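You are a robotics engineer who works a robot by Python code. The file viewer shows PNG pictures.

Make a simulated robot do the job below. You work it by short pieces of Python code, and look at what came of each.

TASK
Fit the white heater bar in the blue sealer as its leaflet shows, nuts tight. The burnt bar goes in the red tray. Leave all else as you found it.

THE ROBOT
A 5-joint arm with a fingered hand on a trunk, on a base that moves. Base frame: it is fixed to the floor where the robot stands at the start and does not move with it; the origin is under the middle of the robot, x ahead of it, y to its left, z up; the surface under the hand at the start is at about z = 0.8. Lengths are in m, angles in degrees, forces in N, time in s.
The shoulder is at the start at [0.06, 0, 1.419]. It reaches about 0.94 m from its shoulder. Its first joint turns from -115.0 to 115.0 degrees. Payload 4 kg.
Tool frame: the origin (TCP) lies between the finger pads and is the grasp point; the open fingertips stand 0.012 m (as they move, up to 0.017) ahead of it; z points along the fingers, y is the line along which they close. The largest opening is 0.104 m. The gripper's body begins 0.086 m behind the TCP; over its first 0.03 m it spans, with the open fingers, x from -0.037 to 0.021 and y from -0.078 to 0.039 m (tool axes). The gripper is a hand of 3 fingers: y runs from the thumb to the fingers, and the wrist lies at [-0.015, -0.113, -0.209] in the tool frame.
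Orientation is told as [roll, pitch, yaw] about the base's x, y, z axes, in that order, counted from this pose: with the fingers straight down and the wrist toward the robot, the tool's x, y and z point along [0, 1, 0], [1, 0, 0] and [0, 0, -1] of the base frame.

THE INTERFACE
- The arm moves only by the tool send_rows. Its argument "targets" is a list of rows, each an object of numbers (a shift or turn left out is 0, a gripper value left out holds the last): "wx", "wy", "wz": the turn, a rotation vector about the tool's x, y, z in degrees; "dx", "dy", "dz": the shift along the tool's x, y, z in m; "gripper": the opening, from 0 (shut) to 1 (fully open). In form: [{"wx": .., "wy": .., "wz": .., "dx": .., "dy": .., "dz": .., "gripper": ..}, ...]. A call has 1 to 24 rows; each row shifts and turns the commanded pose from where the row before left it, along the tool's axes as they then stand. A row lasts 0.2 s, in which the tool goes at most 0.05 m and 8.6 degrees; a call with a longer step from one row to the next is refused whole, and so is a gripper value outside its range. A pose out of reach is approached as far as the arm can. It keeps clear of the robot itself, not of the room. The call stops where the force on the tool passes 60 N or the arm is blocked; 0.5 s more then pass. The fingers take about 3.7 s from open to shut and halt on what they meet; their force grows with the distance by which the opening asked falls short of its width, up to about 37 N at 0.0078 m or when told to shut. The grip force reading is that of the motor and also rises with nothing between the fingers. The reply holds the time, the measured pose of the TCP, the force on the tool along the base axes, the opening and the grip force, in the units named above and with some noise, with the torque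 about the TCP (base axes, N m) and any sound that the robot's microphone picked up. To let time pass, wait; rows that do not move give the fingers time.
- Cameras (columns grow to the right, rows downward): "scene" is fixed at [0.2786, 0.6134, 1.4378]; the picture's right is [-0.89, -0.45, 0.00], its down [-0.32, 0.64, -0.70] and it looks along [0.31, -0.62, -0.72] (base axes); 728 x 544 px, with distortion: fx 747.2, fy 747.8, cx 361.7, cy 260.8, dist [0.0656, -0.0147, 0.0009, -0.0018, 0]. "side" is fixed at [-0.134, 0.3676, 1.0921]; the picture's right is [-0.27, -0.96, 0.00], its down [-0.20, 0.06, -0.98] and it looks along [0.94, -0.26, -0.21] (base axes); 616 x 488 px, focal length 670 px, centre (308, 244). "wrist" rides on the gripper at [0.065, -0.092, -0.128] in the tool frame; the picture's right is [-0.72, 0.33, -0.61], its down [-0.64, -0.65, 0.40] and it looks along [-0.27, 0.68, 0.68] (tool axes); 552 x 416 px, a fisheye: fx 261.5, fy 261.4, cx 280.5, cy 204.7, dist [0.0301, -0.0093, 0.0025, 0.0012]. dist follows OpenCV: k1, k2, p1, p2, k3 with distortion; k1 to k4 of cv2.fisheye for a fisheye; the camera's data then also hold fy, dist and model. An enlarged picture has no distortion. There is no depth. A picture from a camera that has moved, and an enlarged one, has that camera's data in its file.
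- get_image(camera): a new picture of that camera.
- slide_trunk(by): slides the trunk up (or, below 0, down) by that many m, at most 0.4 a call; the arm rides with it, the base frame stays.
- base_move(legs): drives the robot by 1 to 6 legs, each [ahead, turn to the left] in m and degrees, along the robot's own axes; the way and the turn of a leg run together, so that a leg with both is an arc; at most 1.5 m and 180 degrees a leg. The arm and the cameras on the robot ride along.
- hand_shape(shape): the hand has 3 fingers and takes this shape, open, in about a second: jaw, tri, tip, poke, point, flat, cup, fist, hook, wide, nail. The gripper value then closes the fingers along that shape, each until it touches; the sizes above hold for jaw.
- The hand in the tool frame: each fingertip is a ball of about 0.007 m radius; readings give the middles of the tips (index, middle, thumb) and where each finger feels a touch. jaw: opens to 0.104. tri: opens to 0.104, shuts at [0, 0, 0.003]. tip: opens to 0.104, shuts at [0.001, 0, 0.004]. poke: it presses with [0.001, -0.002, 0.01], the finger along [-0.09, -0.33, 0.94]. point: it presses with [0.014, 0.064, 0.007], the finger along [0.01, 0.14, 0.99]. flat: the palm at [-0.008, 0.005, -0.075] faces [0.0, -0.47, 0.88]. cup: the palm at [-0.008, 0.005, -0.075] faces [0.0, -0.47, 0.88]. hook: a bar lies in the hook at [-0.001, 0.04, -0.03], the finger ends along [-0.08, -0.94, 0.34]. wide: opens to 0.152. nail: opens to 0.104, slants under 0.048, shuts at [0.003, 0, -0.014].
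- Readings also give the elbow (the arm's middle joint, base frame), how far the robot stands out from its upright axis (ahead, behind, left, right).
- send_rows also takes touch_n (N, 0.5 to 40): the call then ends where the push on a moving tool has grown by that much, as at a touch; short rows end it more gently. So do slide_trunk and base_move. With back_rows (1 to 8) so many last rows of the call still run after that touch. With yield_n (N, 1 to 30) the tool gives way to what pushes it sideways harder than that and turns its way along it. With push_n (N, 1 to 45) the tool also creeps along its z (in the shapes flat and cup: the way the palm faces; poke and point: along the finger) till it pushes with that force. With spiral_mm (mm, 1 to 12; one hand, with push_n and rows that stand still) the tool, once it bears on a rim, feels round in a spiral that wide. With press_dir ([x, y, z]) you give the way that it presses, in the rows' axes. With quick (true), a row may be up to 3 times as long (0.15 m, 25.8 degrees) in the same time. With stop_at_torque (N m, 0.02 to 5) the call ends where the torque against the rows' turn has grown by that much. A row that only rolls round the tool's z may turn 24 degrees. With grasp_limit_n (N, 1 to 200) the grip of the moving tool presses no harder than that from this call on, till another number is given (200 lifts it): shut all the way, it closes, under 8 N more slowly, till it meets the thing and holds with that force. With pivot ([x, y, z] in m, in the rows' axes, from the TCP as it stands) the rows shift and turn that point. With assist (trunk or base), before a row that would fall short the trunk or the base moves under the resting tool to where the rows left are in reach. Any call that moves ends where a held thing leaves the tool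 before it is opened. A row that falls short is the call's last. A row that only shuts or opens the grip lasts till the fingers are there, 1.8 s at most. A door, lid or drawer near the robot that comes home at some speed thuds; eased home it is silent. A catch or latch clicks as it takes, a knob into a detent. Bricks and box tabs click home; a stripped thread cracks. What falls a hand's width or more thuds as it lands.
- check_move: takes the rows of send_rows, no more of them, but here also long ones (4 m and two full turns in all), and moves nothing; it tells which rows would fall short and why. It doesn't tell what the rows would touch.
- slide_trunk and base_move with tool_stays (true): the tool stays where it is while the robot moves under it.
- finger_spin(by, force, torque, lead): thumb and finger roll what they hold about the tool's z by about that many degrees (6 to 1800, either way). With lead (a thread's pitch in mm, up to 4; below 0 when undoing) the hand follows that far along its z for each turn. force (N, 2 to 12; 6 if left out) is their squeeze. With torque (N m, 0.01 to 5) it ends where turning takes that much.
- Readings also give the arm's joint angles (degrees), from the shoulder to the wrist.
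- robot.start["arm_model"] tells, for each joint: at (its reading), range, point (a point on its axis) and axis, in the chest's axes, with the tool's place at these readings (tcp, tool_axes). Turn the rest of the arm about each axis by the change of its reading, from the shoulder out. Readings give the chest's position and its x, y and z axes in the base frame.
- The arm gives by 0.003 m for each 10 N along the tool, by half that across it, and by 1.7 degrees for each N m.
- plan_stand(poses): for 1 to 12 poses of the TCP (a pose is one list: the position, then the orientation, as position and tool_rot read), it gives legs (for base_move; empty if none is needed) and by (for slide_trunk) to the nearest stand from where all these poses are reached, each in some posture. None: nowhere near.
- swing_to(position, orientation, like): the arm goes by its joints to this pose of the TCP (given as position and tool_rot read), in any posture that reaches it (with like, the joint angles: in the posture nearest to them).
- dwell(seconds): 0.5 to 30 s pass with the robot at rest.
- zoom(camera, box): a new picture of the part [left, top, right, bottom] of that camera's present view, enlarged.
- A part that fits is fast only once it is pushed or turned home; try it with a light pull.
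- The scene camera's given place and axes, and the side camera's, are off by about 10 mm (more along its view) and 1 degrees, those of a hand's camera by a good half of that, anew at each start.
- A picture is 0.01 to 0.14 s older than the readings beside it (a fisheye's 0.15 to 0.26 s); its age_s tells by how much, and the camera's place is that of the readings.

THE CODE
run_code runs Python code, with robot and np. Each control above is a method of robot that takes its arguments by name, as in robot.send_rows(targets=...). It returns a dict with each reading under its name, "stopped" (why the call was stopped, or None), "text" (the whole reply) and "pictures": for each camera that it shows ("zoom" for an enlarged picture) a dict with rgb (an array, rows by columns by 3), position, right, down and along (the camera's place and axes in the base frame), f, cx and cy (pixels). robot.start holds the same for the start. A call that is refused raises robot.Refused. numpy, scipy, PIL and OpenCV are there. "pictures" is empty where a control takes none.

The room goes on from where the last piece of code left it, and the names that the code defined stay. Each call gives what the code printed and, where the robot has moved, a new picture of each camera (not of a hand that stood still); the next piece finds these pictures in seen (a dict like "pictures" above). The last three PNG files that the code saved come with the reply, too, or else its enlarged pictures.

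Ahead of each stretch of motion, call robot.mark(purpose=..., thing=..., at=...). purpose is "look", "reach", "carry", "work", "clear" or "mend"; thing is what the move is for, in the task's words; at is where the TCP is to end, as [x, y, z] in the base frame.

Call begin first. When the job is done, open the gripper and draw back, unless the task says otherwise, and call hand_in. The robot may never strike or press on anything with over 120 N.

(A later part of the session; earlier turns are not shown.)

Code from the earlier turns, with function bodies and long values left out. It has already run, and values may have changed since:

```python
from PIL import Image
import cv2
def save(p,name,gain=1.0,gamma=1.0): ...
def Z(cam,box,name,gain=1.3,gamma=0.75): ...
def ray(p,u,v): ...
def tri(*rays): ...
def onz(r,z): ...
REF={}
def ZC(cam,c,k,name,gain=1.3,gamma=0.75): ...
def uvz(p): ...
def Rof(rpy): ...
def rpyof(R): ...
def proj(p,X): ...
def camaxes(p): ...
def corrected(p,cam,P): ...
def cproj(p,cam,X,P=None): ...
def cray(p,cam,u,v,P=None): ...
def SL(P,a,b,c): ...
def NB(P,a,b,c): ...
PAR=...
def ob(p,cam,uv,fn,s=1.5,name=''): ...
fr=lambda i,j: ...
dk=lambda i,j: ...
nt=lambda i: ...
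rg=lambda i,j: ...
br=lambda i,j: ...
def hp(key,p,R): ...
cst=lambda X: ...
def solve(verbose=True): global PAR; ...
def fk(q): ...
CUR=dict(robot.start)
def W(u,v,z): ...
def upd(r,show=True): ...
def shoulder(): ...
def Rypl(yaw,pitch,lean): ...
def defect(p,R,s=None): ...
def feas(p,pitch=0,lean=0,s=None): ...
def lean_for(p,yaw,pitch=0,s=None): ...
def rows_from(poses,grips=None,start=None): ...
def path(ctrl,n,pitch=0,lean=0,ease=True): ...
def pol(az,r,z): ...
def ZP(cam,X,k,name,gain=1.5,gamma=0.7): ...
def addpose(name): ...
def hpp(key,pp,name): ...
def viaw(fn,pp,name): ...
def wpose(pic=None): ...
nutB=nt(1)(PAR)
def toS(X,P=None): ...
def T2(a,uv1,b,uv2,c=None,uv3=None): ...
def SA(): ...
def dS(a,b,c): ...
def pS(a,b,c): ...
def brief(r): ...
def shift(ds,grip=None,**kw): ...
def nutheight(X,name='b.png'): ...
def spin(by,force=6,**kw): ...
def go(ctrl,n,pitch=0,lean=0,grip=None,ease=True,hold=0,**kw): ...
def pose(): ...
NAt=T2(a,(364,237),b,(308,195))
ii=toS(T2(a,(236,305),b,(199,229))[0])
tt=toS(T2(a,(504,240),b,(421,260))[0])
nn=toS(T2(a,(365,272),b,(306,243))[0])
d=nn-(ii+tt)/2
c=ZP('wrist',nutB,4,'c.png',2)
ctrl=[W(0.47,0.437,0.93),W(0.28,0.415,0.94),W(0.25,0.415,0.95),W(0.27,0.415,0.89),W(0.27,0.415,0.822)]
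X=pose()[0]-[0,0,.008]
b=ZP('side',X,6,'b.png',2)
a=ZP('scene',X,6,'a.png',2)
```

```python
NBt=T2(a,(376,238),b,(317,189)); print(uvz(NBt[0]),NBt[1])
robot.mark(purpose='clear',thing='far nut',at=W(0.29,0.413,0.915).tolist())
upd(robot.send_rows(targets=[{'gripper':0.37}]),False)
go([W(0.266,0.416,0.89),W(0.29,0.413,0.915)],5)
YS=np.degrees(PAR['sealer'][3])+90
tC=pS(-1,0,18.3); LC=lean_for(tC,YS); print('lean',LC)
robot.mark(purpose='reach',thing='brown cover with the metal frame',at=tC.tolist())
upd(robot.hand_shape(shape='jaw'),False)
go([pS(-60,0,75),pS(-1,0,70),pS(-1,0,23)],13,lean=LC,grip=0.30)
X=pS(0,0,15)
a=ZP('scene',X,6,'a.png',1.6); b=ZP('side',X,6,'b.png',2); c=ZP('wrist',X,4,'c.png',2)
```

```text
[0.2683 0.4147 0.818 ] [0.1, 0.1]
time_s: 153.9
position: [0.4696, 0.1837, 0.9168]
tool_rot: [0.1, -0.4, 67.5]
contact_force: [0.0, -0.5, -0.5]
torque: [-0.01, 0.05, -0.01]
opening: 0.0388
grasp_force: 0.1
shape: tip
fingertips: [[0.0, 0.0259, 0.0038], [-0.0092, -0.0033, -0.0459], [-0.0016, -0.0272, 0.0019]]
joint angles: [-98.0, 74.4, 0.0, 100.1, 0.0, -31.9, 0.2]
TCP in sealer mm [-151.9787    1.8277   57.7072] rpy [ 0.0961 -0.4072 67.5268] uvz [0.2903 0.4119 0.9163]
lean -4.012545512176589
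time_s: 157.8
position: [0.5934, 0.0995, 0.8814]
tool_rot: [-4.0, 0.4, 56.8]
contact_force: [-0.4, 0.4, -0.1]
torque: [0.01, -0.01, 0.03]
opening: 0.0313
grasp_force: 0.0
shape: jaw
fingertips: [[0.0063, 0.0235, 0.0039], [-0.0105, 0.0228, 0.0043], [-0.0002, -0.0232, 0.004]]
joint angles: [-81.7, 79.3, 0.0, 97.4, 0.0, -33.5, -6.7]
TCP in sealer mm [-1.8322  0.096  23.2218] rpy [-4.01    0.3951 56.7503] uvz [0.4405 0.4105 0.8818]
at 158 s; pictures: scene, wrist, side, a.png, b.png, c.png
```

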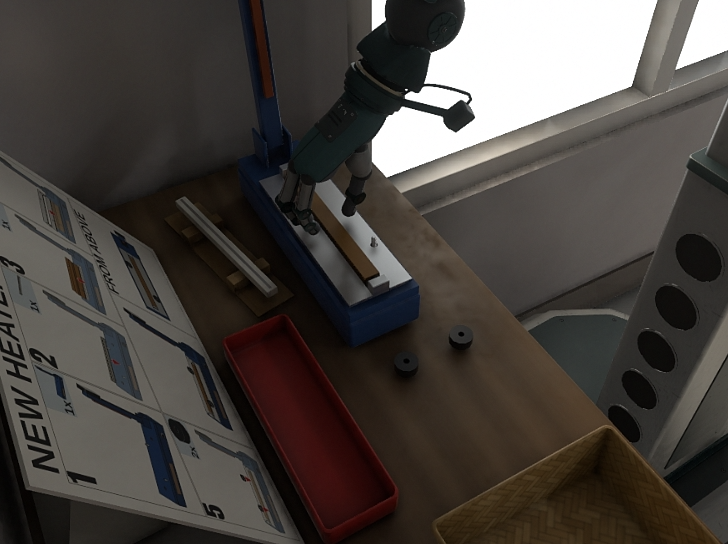

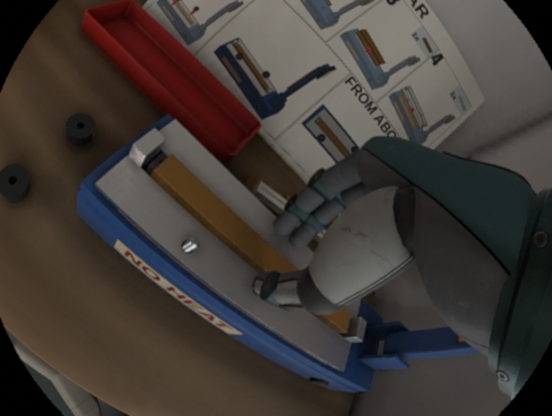

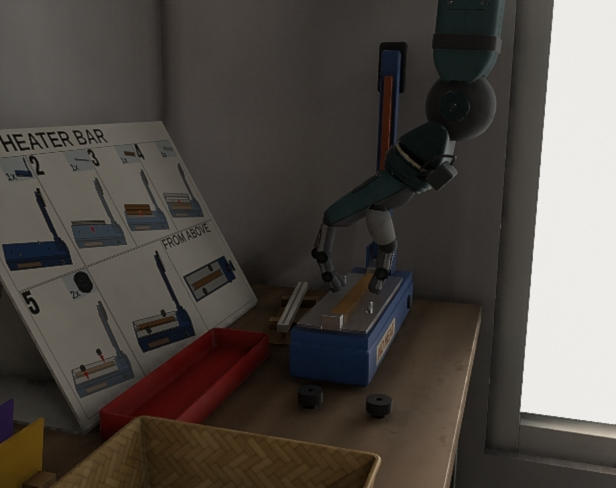

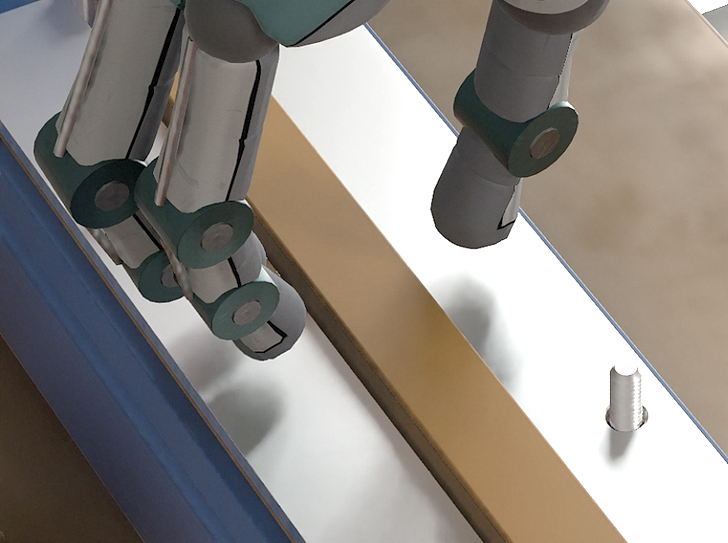

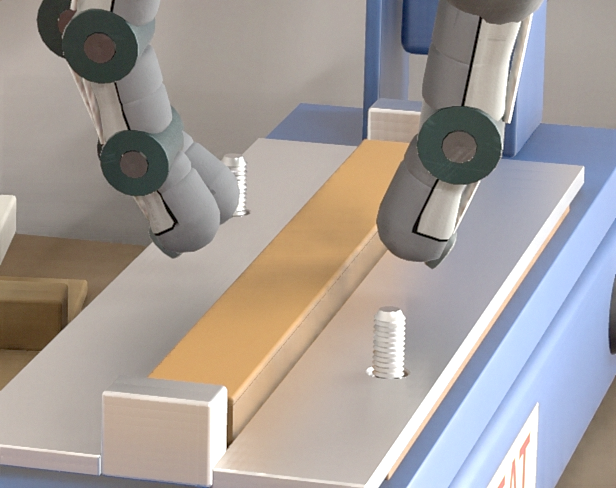

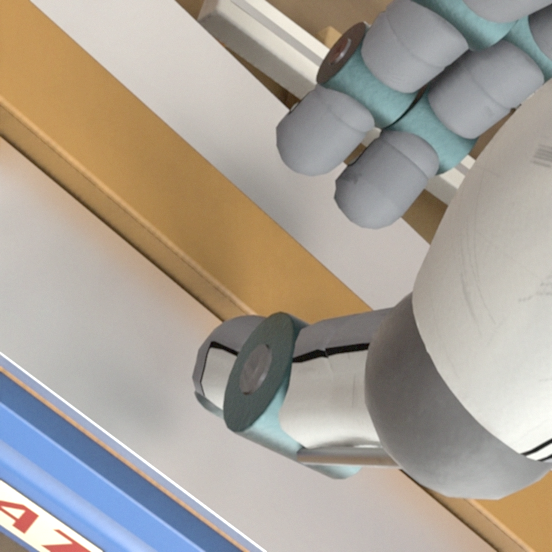

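```python
REF['sN2']=ZC('scene',(372,270),6,'x.png',1.0,0.75)
p,R=pose(); e=R.T@np.array([0,0,-0.002])
rows=[{'dx':float(e[0]),'dy':float(e[1]),'dz':float(e[2]),'wx':-0.2 if i<2 else 0,'gripper':0.23} for i in range(4)]
brief(robot.send_rows(targets=rows,touch_n=2.5))
brief(robot.send_rows(targets=[{'gripper':0.0}],grasp_limit_n=16))
X=pS(0,0,15)
a=ZP('scene',X,6,'a.png',1.6); b=ZP('side',X,6,'b.png',2); c=ZP('wrist',X,4,'c.png',2)
```

```text
time_s: 159.3
position: [0.5949, 0.099, 0.8748]
tool_rot: [-4.2, 0.0, 56.7]
contact_force: [-0.8, -1.0, 0.3]
torque: [0.01, 0.02, -0.01]
opening: 0.024
grasp_force: 5.4
shape: jaw
fingertips: [[0.0065, 0.0157, 0.0031], [-0.0112, 0.0167, 0.0027], [0.0016, -0.014, 0.0006]]
touch: [[0.0061, 0.0103, 0.0048], -, [0.0008, -0.0091, 0.0048]]
joint angles: [-81.7, 80.5, 0.0, 96.5, 0.0, -34.3, -6.8]
stopped in row 4: the force on the tool changed by as much as was asked; the commanded pose now lies on the row's line, as far along as the tool got
TCP in sealer mm [-1.0101  0.369  17.4071] rpy [-4.1926 -0.0533 56.7948] uvz [0.4413 0.4107 0.876 ]
time_s: 160.2
position: [0.5945, 0.0997, 0.8754]
tool_rot: [-4.2, -0.1, 56.7]
contact_force: [0.4, 0.9, 1.2]
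mean force: [-0.12, 0.09, 0.78]
torque: [0.0, -0.01, 0.06]
opening: 0.0198
grasp_force: 4.8
shape: jaw
fingertips: [[0.006, 0.0149, 0.0033], [-0.0111, 0.0148, 0.0032], [0.0001, -0.0142, 0.0023]]
touch: [[0.0053, 0.0099, 0.0053], [-0.0103, 0.0097, 0.0068], [0.0, -0.0084, 0.0061]]
joint angles: [-81.7, 80.4, 0.0, 96.6, 0.0, -34.4, -6.8]
TCP in sealer mm [-1.4164  0.7762 18.0007] rpy [-4.1914 -0.1413 56.8066] uvz [0.4409 0.4112 0.8766]
at 160 s; pictures: scene, wrist, side, a.png, b.png, c.png
```

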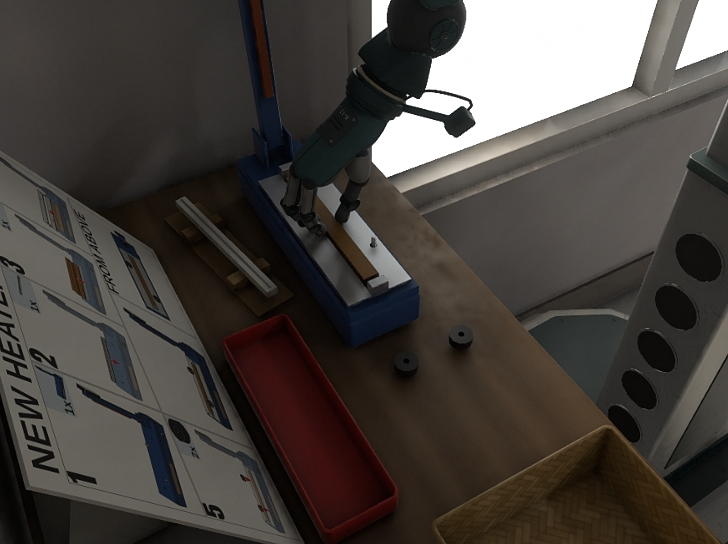

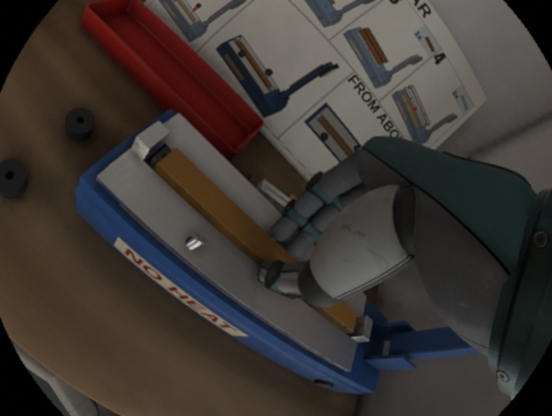

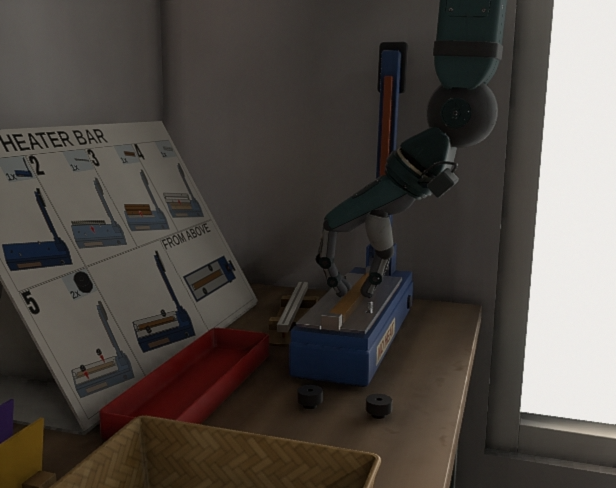

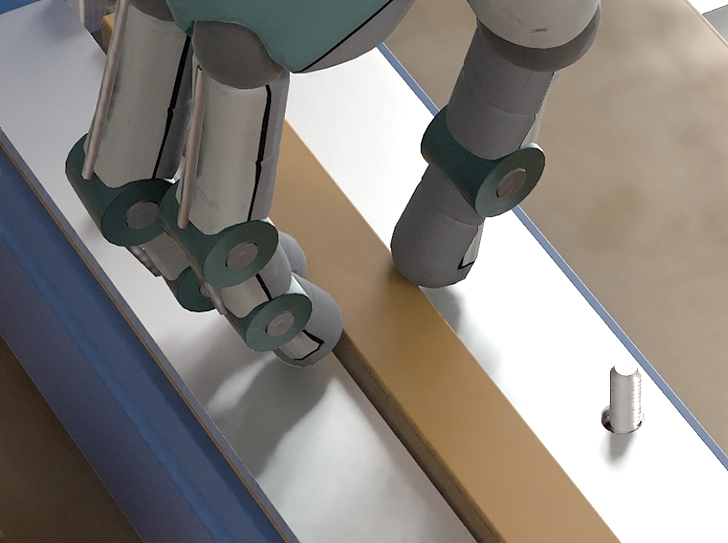

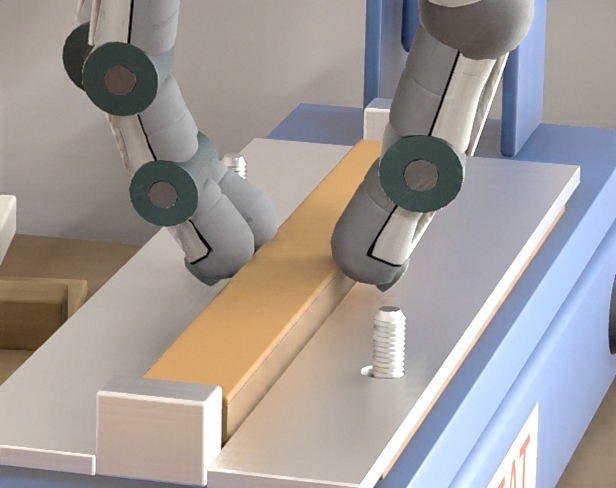

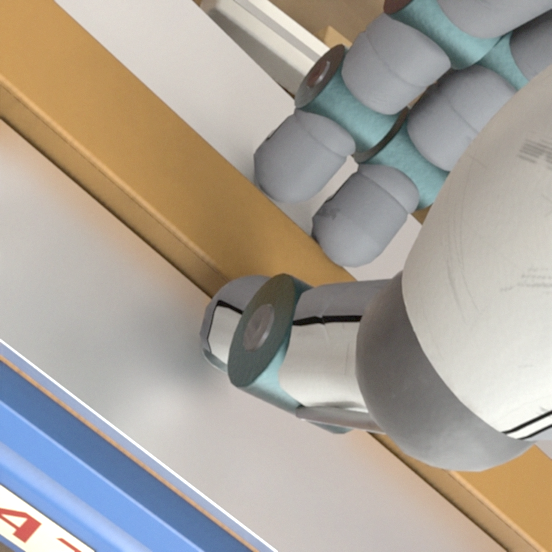

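```python
GC=(pose(),dict(CUR))
robot.mark(purpose='carry',thing='brown cover with the metal frame',at=W(0.44,0.315,0.819).tolist())
shift([dS(0,-0.4,2),dS(0,-0.3,2),dS(0,0,2),[0,0,0],[0,0,0]])
X=pS(0,0,15)
a=ZP('scene',X,4,'a.png',1.3); b=ZP('side',X,5,'b.png',2); c=ZP('wrist',X,4,'c.png',2)
```

```text
time_s: 161.2
position: [0.5947, 0.0986, 0.8808]
tool_rot: [-4.2, -0.1, 56.7]
contact_force: [0.1, -0.3, 0.1]
torque: [0.04, -0.04, 0.02]
opening: 0.0154
grasp_force: 0.0
shape: jaw
fingertips: [[0.0062, 0.0163, 0.0041], [-0.0109, 0.013, 0.0038], [0.0001, -0.0144, 0.0031]]
joint angles: [-81.7, 79.6, 0.0, 97.5, 0.0, -34.4, -6.8]
stopped in row 4: the held thing left the tool; the commanded pose is now the measured one
TCP in sealer mm [-1.3823 -0.2774 23.0328] rpy [-4.1501 -0.1384 56.8008] uvz [0.4409 0.4101 0.8816]
at 162 s; pictures: scene, wrist, side, a.png, b.png, c.png
```

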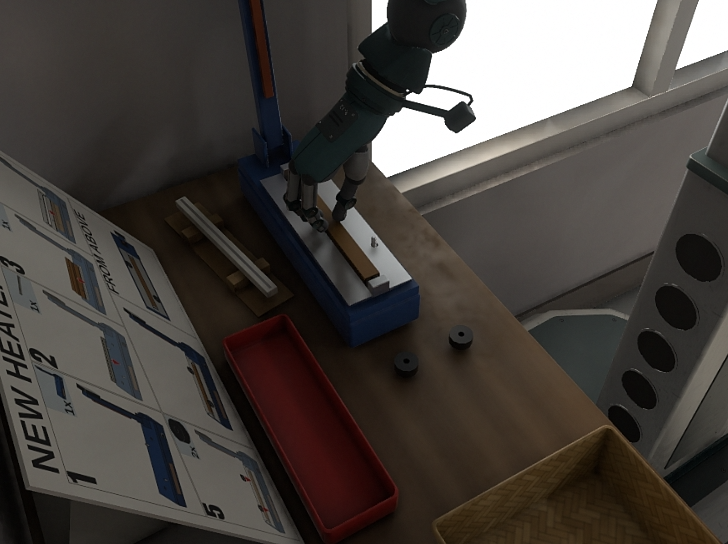

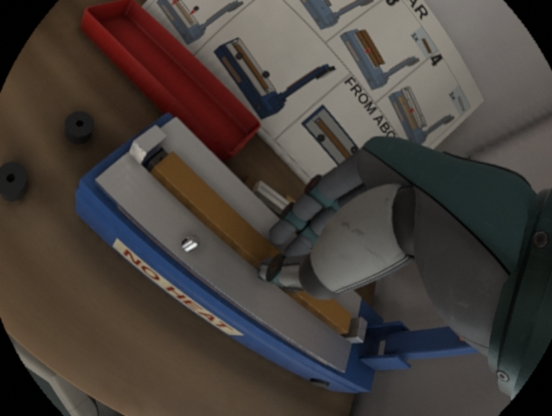

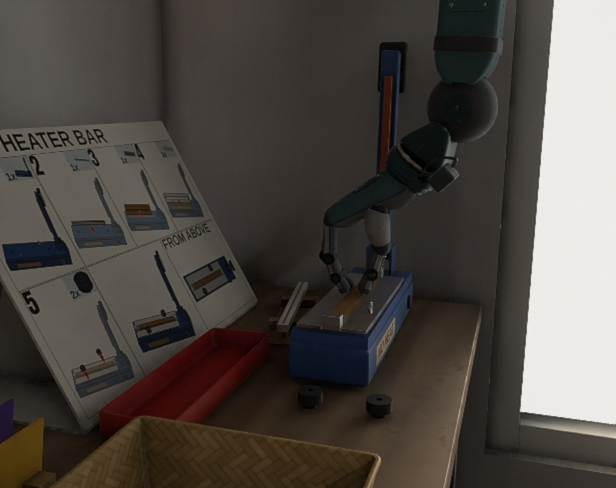

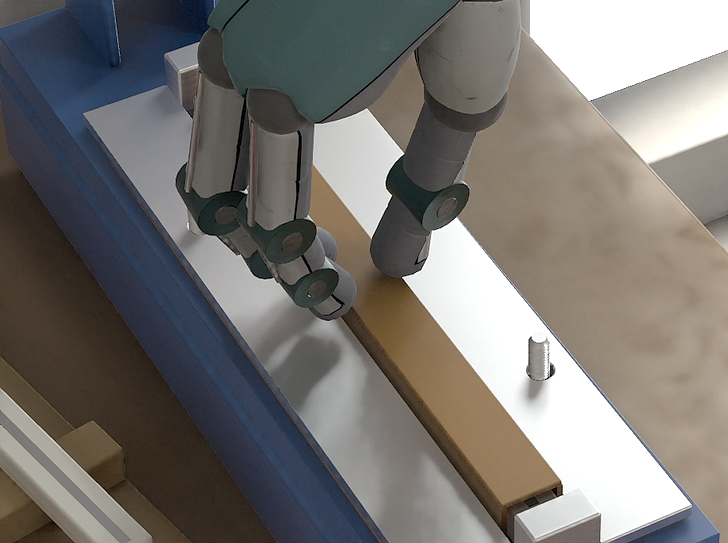

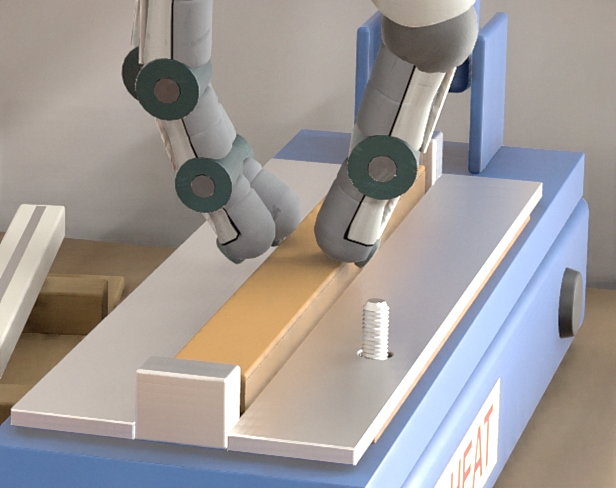

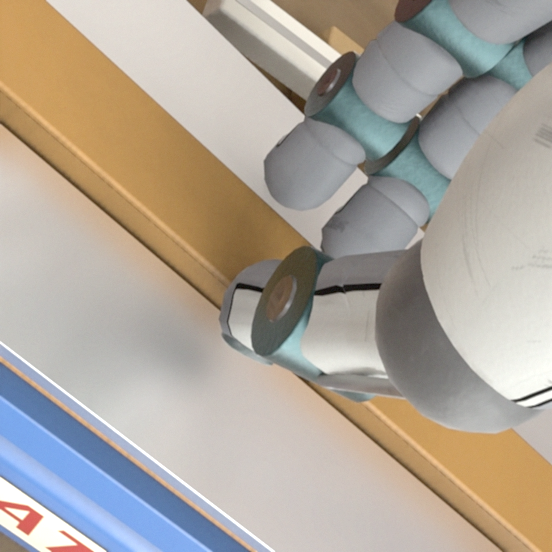

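```python
a=ZP('scene',W(0.33,0.32,0.80),3,'a.png',1.6); b=ZP('side',W(0.33,0.32,0.81),3,'b.png',2)
def overlay(p,cam,name,polys,gain=1.6):
    im=(np.clip(p['rgb']/255*gain,0,1)**0.7*255).astype(np.uint8).copy()
    for pl in polys:
        q=cproj(p,cam,np.array(pl))
        if len(q)==1: cv2.drawMarker(im,tuple(np.round(q[0]).astype(int)),(0,255,0),cv2.MARKER_CROSS,9,1)
        else: cv2.polylines(im,[np.round(q*16).astype(np.int32)],False,(0,255,0),1,cv2.LINE_AA,4)
    Image.fromarray(im).save(name)
ZT=0.8007
pl=[[W(0.1,0.272,ZT),W(0.66,0.272,ZT)],[W(.272,.26,ZT+.019),W(.498,.26,ZT),W(.498,.335,ZT),W(.272,.335,ZT+.019),W(.272,.26,ZT+.019)],[NAt[0]],[NBt[0]],[pS(-122,-42.7,-15),pS(170,-42.7,-15)],[pS(-122,-42.7,-15),pS(-122,-42.7,-52),pS(170,-42.7,-52)]]
overlay(a,'scene','a.png',pl); overlay(b,'side','b.png',pl,2)
```

```text
at 162 s; pictures: a.png, b.png
```

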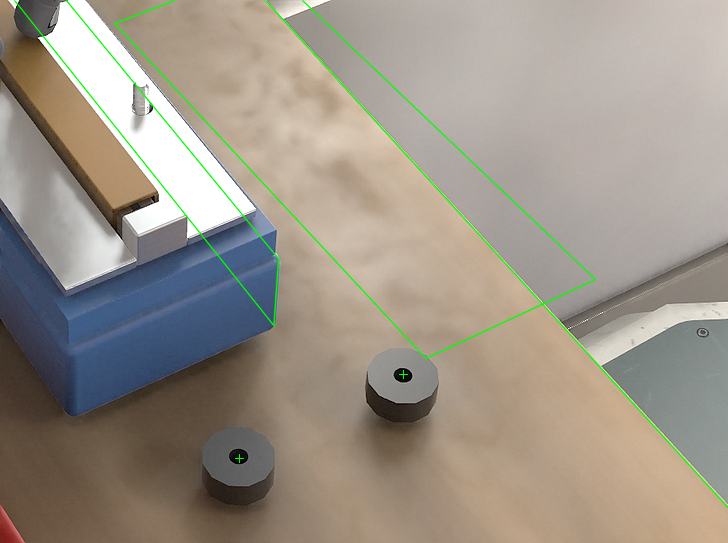

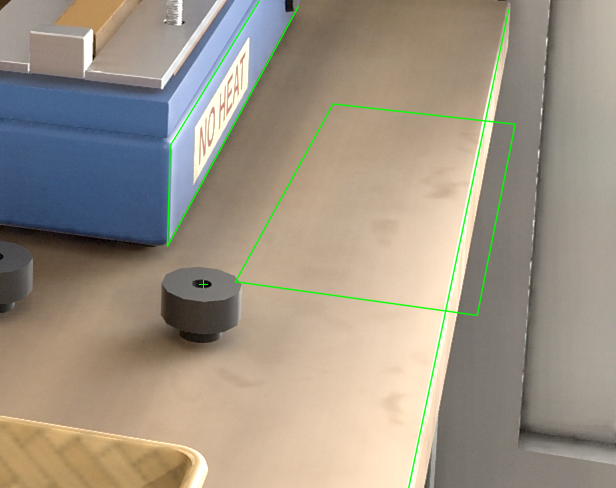

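```python
q=NAt[0]-[0,0,0.0015]; q=q+feas(q)[:,0]*0.002
robot.mark(purpose='mend',thing='near nut, as a rest for the frame',at=q.tolist())
ctrl=[pS(-5,0,65),W(0.30,0.36,0.94),W(0.245,0.342,0.95),q+[0,0,0.07],q]
for x,_ in path(ctrl,12): print(uvz(x))
go(ctrl,12,grip=0.37)
X=NAt[0]
a=ZP('scene',X,6,'a.png',2); b=ZP('side',X,6,'b.png',2); c=ZP('wrist',X,4,'c.png',2)
print(pose()[1].T@(X-pose()[0]))
```

```text
[0.4361 0.4088 0.8927]
[0.4219 0.404  0.904 ]
[0.4011 0.3967 0.9137]
[0.3756 0.3876 0.9214]
[0.3472 0.3773 0.9267]
[0.3172 0.3663 0.9282]
[0.2881 0.3552 0.9215]
[0.2698 0.3472 0.8993]
[0.2667 0.3448 0.8716]
[0.2677 0.3444 0.8475]
[0.2687 0.3444 0.8286]
[0.269  0.3445 0.8164]
time_s: 164.3
position: [0.4161, 0.1368, 0.8144]
tool_rot: [-0.2, 0.1, 71.9]
contact_force: [0.7, 0.5, 0.1]
torque: [0.04, 0.01, -0.02]
opening: 0.0386
grasp_force: 0.1
shape: jaw
fingertips: [[0.0058, 0.0265, 0.0049], [-0.0105, 0.0265, 0.0029], [0.0005, -0.0267, 0.0031]]
joint angles: [-102.0, 90.1, 0.0, 94.3, 0.0, -41.2, -0.2]
TCP in sealer mm [-171.5441  -66.0531  -44.2089] rpy [-0.1741  0.1544 71.8738] uvz [0.2709 0.344  0.8144]
[-0.0003  0.0009 -0.0035]
at 164 s; pictures: scene, wrist, side, a.png, b.png, c.png
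```

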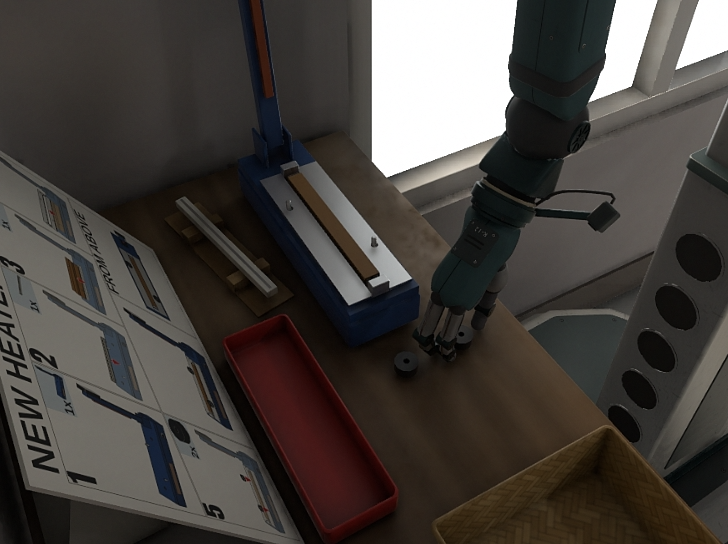

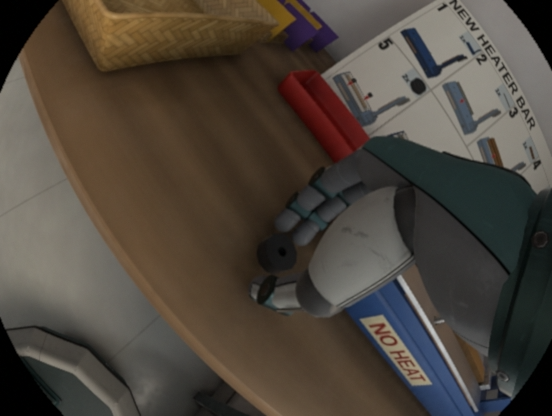

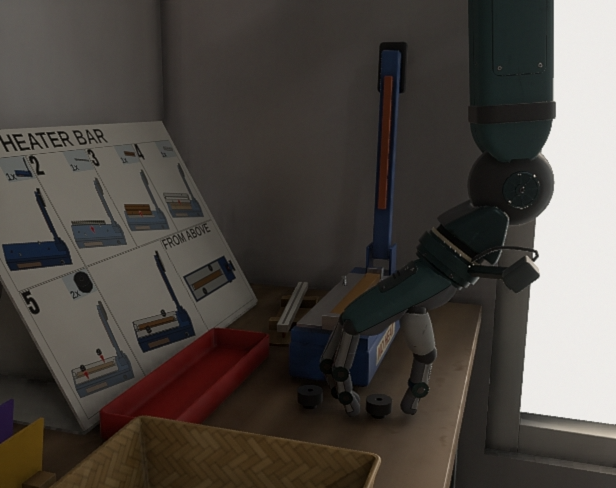

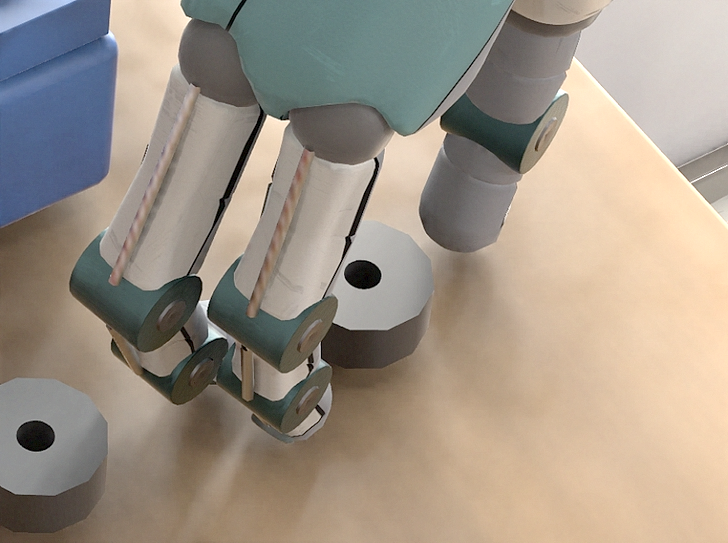

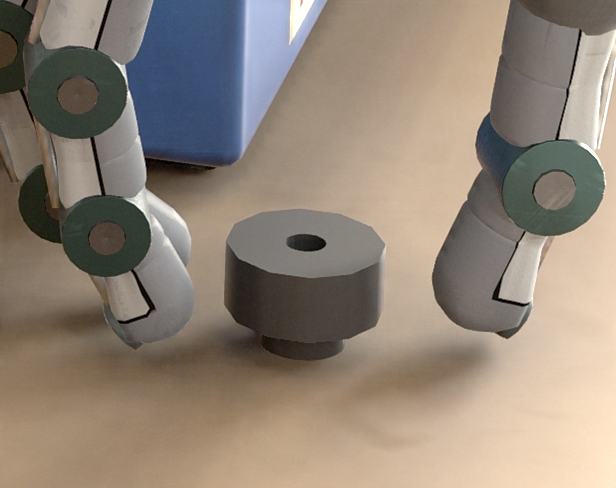

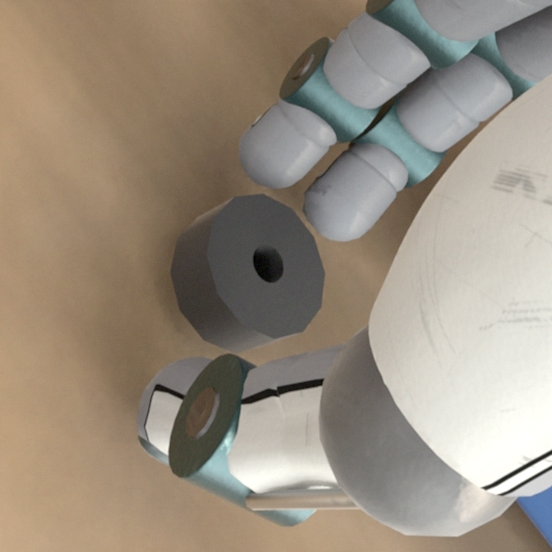

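```python
brief(robot.send_rows(targets=[{'gripper':0.0}],grasp_limit_n=7))
p,R=pose(); z0=p[2]
q=W(0.282,0.2975,z0+0.002)
robot.mark(purpose='mend',thing='near nut, as a rest for the frame',at=q.tolist())
go([p+[0,0,0.012],q+[0,0,0.010],q],5)
shift([[0,0,-0.0015]]*4,touch_n=2)
X=pose()[0]-[0,0,.005]
a=ZP('scene',X,6,'a.png',2); b=ZP('side',X,6,'b.png',2); c=ZP('wrist',X,4,'c.png',2)
```

```text
time_s: 166.2
position: [0.4158, 0.1381, 0.8158]
tool_rot: [-0.2, 0.1, 71.9]
contact_force: [0.3, -0.1, 0.0]
mean force: [0.0, -0.1, 0.2]
torque: [0.02, 0.02, -0.02]
opening: 0.0176
grasp_force: 5.2
shape: jaw
fingertips: [[0.0061, 0.0151, 0.0042], [-0.011, 0.0127, 0.0043], [-0.0008, -0.0209, 0.0021]]
touch: [[0.0035, 0.0108, 0.0041], [-0.0065, 0.0093, 0.0042], [-0.0015, -0.0137, 0.0034]]
joint angles: [-102.0, 90.1, 0.0, 94.4, 0.0, -41.3, -0.2]
TCP in sealer mm [-171.6844  -66.0589  -43.6074] rpy [-0.1769  0.133  71.8742] uvz [0.2707 0.344  0.815 ]
time_s: 167.6
position: [0.3992, 0.0936, 0.817]
tool_rot: [-0.1, 0.0, 72.0]
contact_force: [-0.4, 0.0, 0.3]
torque: [-0.03, 0.02, -0.02]
opening: 0.0173
grasp_force: 4.8
shape: jaw
fingertips: [[0.0061, 0.0151, 0.0042], [-0.011, 0.0127, 0.0043], [-0.0008, -0.0209, 0.0021]]
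touch: [[0.0051, 0.0104, 0.0036], [-0.0071, 0.0081, 0.0041], [-0.0014, -0.0139, 0.003]]
joint angles: [-102.3, 89.9, 0.0, 102.1, 0.0, -48.9, 0.0]
TCP in sealer mm [-161.7991 -112.1924  -41.1728] rpy [-0.0433  0.057  72.0147] uvz [0.2807 0.2979 0.8174]
time_s: 168.9
position: [0.3996, 0.0948, 0.815]
tool_rot: [-0.1, 0.0, 71.9]
contact_force: [-0.3, -0.2, 0.1]
torque: [-0.02, 0.0, -0.01]
opening: 0.0167
grasp_force: 5.3
shape: jaw
fingertips: [[0.0061, 0.0151, 0.0042], [-0.0112, 0.0119, 0.0042], [0.001, -0.0213, 0.003]]
touch: [[0.0049, 0.0095, 0.0043], [-0.007, 0.0076, 0.0041], [0.0002, -0.0152, 0.0027]]
joint angles: [-102.2, 90.4, 0.0, 101.5, 0.0, -48.7, -0.1]
stopped in row 4: the force on the tool changed by as much as was asked; the commanded pose now lies on the row's line, as far along as the tool got
TCP in sealer mm [-161.5793 -111.0621  -43.8997] rpy [-0.0649  0.1109 71.9566] uvz [0.2809 0.299  0.8147]
at 169 s; pictures: scene, wrist, side, a.png, b.png, c.png
```

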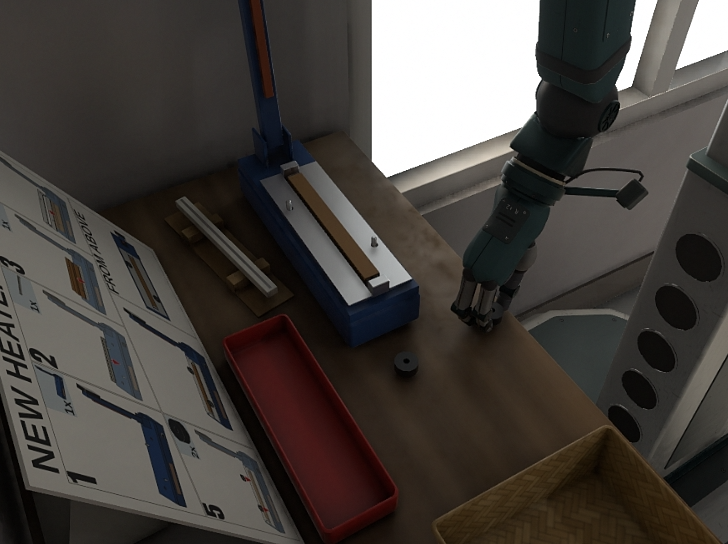

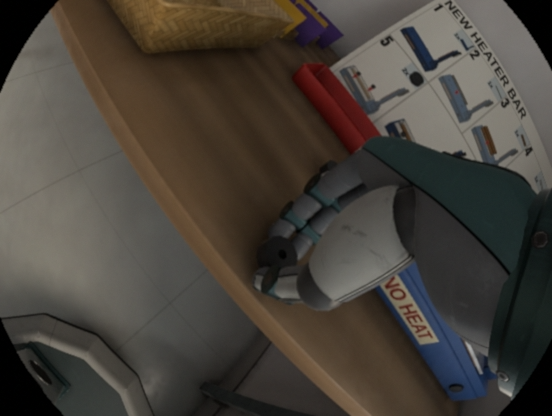

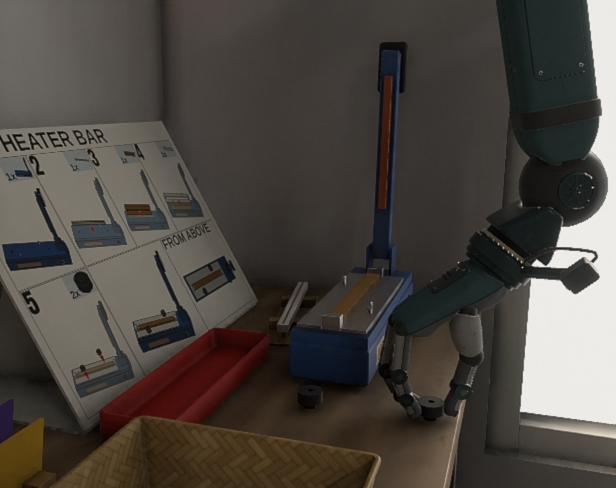

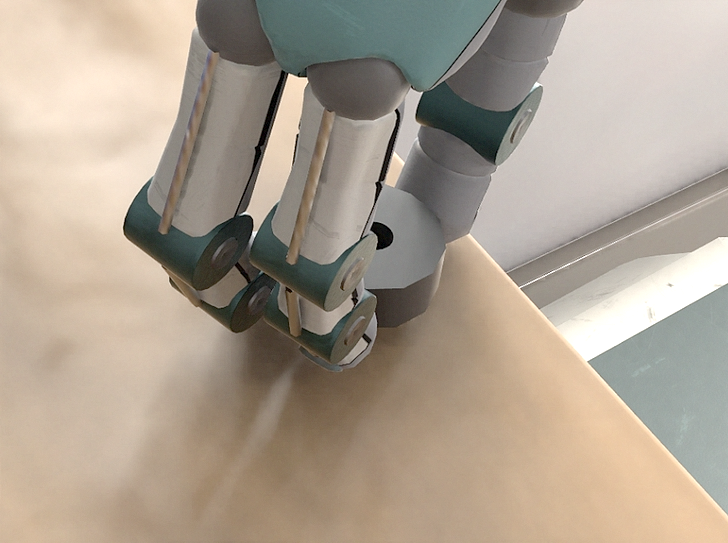

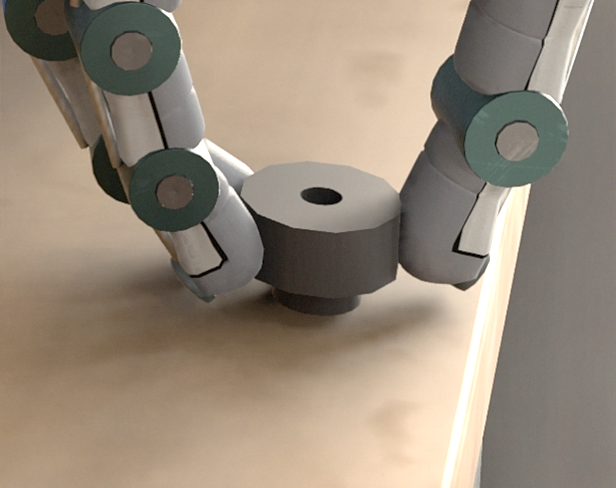

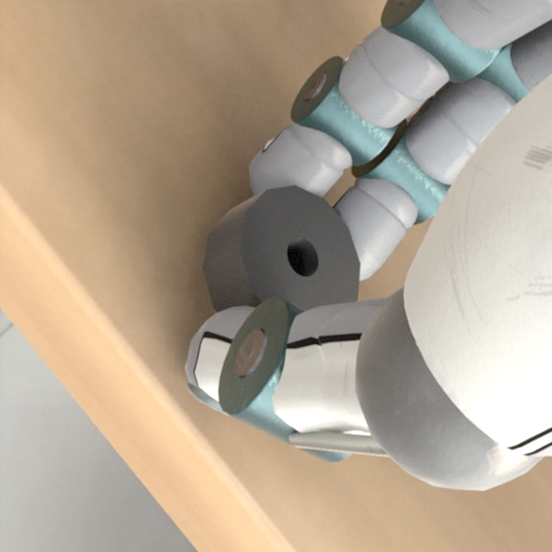

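```python
upd(robot.send_rows(targets=[{'gripper':0.36}]),False)
tF=pS(-1.5,0,10.0); LF=lean_for(tF,YS)
robot.mark(purpose='reach',thing='metal frame',at=tF.tolist())
p,R=pose()
ctrl=[p+[0,0,0.09],W(0.27,0.30,0.95),pS(-5,-3,75),pS(-1.5,0,60),pS(-1.5,0,15)]
for x,_ in path(ctrl,13): print(uvz(x))
go(ctrl,13,lean=LF,grip=[0.36]*3+[0.80]*10)
X=pS(0,0,15)
a=ZP('scene',X,5,'a.png',1.6); b=ZP('side',X,5,'b.png',2); c=ZP('wrist',X,3,'c.png',2)
```

```text
[0.2806 0.2986 0.8258]
[0.2807 0.299  0.8431]
[0.2823 0.3007 0.865 ]
[0.2891 0.3064 0.8892]
[0.3051 0.3184 0.9092]
[0.3277 0.3343 0.9209]
[0.3526 0.3515 0.9259]
[0.3776 0.3683 0.9262]
[0.4011 0.384  0.9226]
[0.4216 0.3976 0.9148]
[0.4359 0.4071 0.9012]
[0.4405 0.4101 0.885 ]
[0.4408 0.4104 0.8736]
time_s: 173.2
position: [0.5943, 0.0961, 0.8738]
tool_rot: [-3.7, 0.0, 56.0]
contact_force: [-0.4, 1.3, 0.5]
torque: [0.0, 0.0, 0.01]
opening: 0.0824
grasp_force: 0.1
shape: jaw
fingertips: [[0.0064, 0.048, 0.0032], [-0.0111, 0.0491, 0.0038], [0.0002, -0.0491, 0.003]]
joint angles: [-81.5, 80.8, 0.0, 96.6, 0.0, -34.6, -6.1]
TCP in sealer mm [ 0.1239 -2.6296 15.2569] rpy [-3.7106 -0.0176 56.0476] uvz [0.4424 0.4078 0.8739]
at 173 s; pictures: scene, wrist, side, a.png, b.png, c.png
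```

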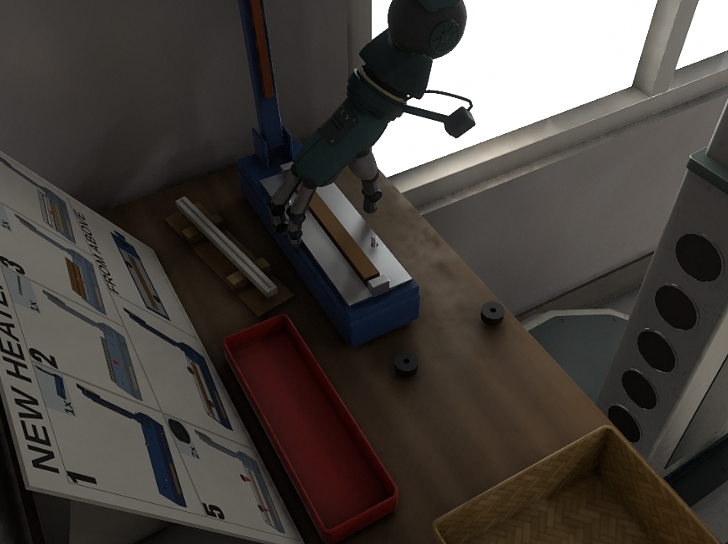

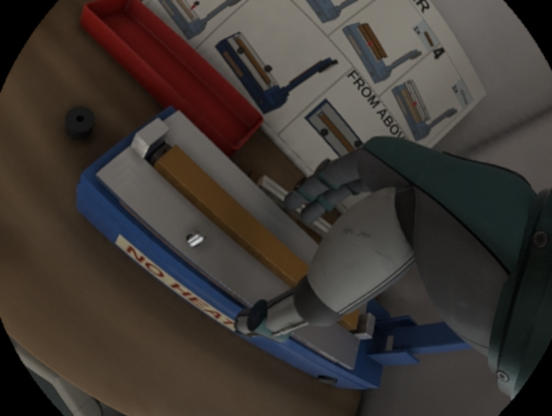

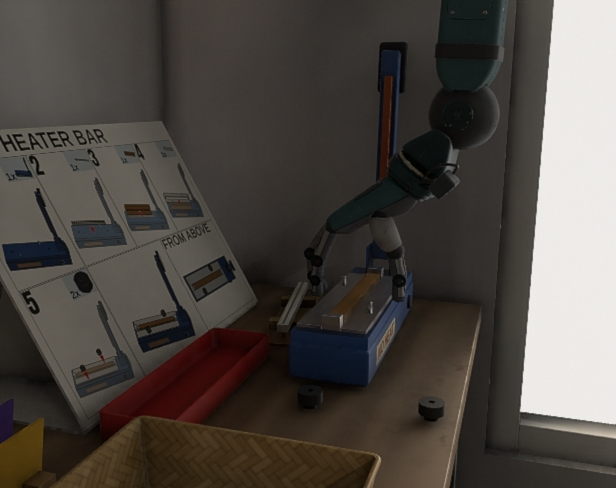

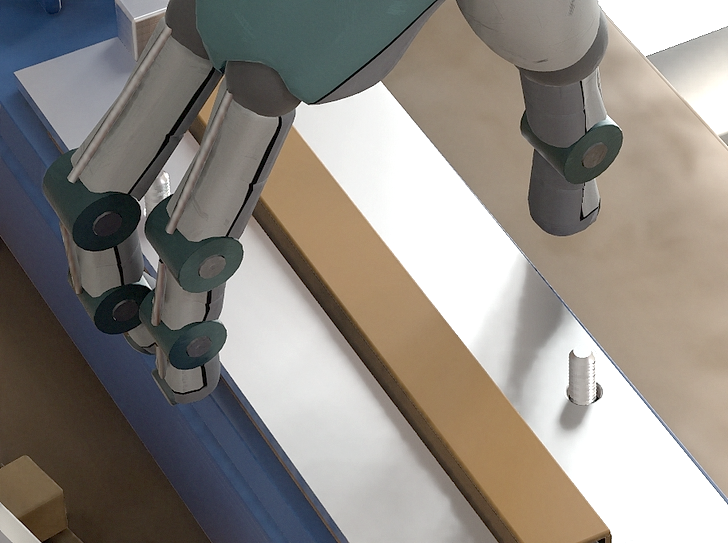

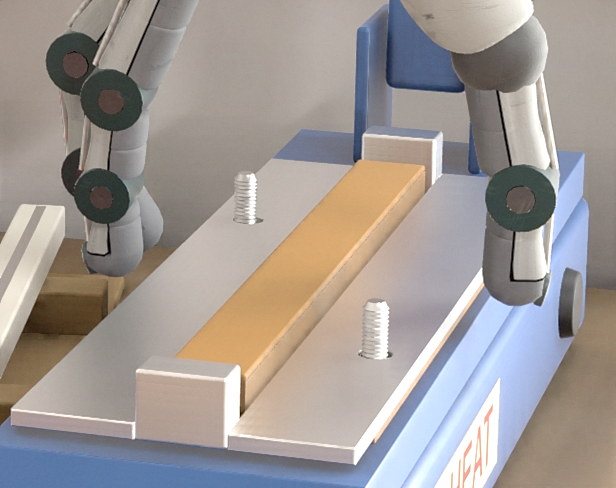

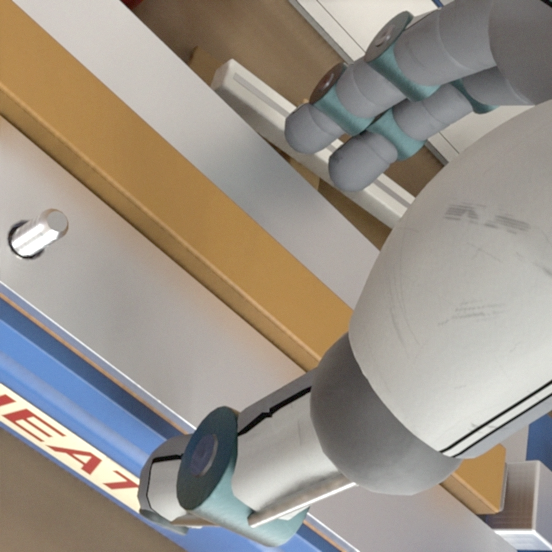

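```python
ii=T2(a,(191,371),b,(114,248)); tt=T2(a,(561,202),b,(515,273)); print(toS(ii[0]),ii[1],toS(tt[0]),tt[1])
X,e=tri(cray(b,'side',135,223),cray(c,'wrist',352,170)); print('mid',toS(X),e)
X,e=tri(cray(b,'side',114,248),cray(c,'wrist',307,131)); print('idx',toS(X),e)
X,e=T2(a,(108,224),b,(74,65)); print('mP',toS(X),e)
p,R=pose(); print([toS(p+R@t) for t in CUR['fingertips']])
cm=robot.check_move(targets=[{'dz':0.0}]); print([toS(t) for t in cm['fingertips at the last pose, as now bent (base frame)']])
for n,uv in [('fr-+',(11,409)),('fr--',(355,447))]: print(n,toS(onz(cray(b,'side',*uv),pS(0,0,5.5)[2])),cproj(b,'side',fr(-1,1)(PAR)),cproj(b,'side',fr(-1,-1)(PAR)))
X=W(0.281,0.296,0.818)
a2=ZP('scene',X,6,'a.png',2); b2=ZP('side',X,6,'b.png',2)
```

```text
[-6.9231 46.6206 11.8436] [0.0, 0.0] [  0.106  -50.9659  12.8426] [0.0, 0.0]
mid [14.1266 46.8933 11.8708] [0.8, 0.8]
idx [-3.6407 47.0523 10.1724] [0.9, 0.9]
mP [-0.108  59.2852 55.473 ] [0.2, 0.2]
[array([-5.592 , 45.4289, 11.6642]), array([11.92  , 46.3597, 12.1983]), array([ -0.3556, -51.7264,  12.2351])]
[array([-6.3731, 47.2   , 11.3988]), array([10.2691, 47.3929, 12.3988]), array([ -0.4909, -50.7357,  12.3988])]
fr-+ [-112.7118   38.1436    5.5   ] [ 11.6498 410.1662] [355.8744 447.9803]
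fr-- [-112.8611  -37.4179    5.5   ] [ 11.6498 410.1662] [355.8744 447.9803]
at 173 s; pictures: scene, wrist, side, a.png, b.png
```

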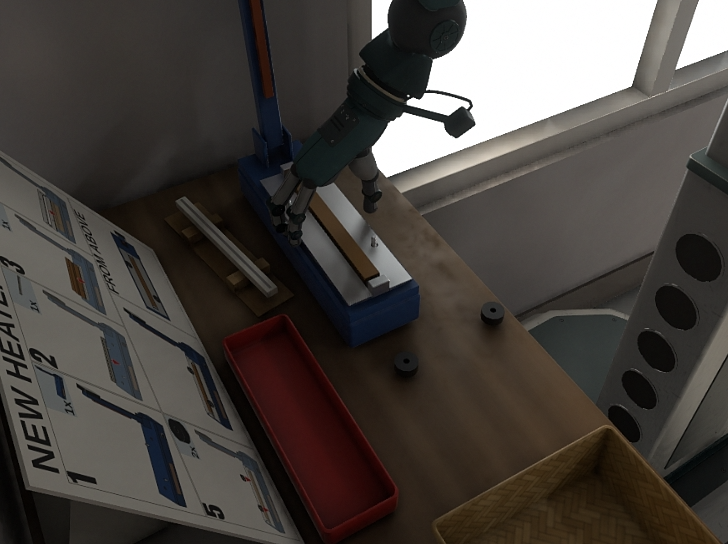

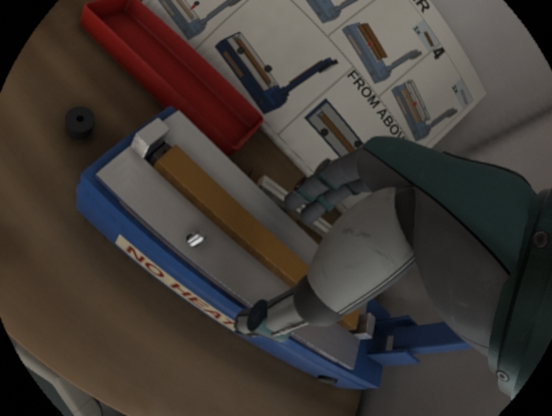

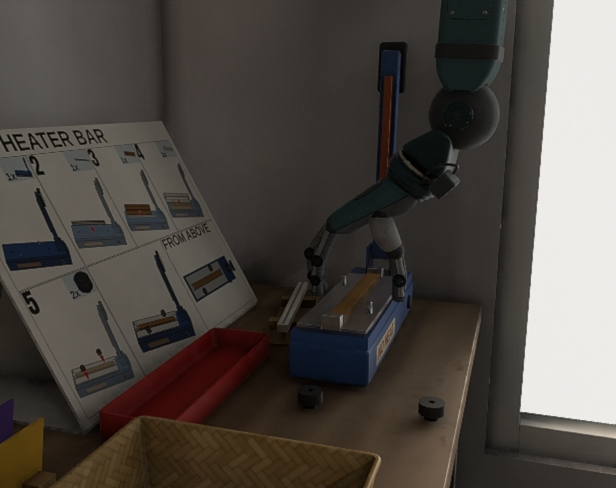

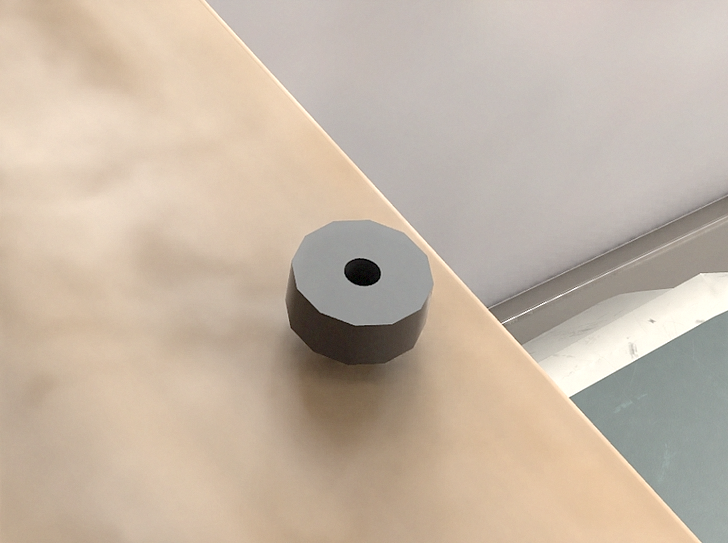

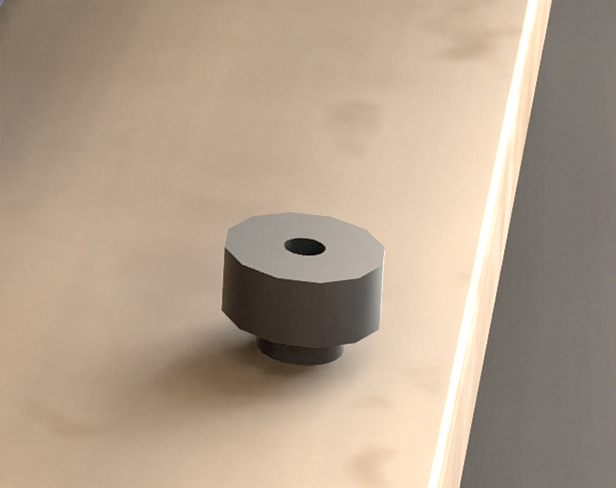

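```python
NAt=T2(a2,(363,272),b2,(305,247)); print(uvz(NAt[0]),NAt[1])
p,R=pose()
go([p+dS(-1,2.2,-1.5),p+dS(-1,2.2,-5.8)],3,pitch=-0.2,lean=LF)
X=pS(0,0,15)
a=ZP('scene',X,5,'a.png',1.6); b=ZP('side',X,5,'b.png',2)
```

```text
[0.2809 0.2964 0.8178] [0.1, 0.1]
time_s: 174.2
position: [0.5941, 0.1003, 0.8683]
tool_rot: [-4.0, -0.4, 56.7]
contact_force: [-0.5, -0.3, -0.2]
torque: [-0.01, -0.01, -0.02]
opening: 0.0824
grasp_force: 0.0
shape: jaw
fingertips: [[0.0064, 0.048, 0.0032], [-0.0111, 0.0491, 0.0038], [0.0002, -0.0491, 0.003]]
joint angles: [-81.7, 81.9, 0.0, 95.2, 0.0, -34.8, -6.8]
TCP in sealer mm [-1.4847  1.782   9.487 ] rpy [-4.0873 -0.4723 56.7723] uvz [0.4408 0.4122 0.8681]
at 174 s; pictures: scene, wrist, side, a.png, b.png
```

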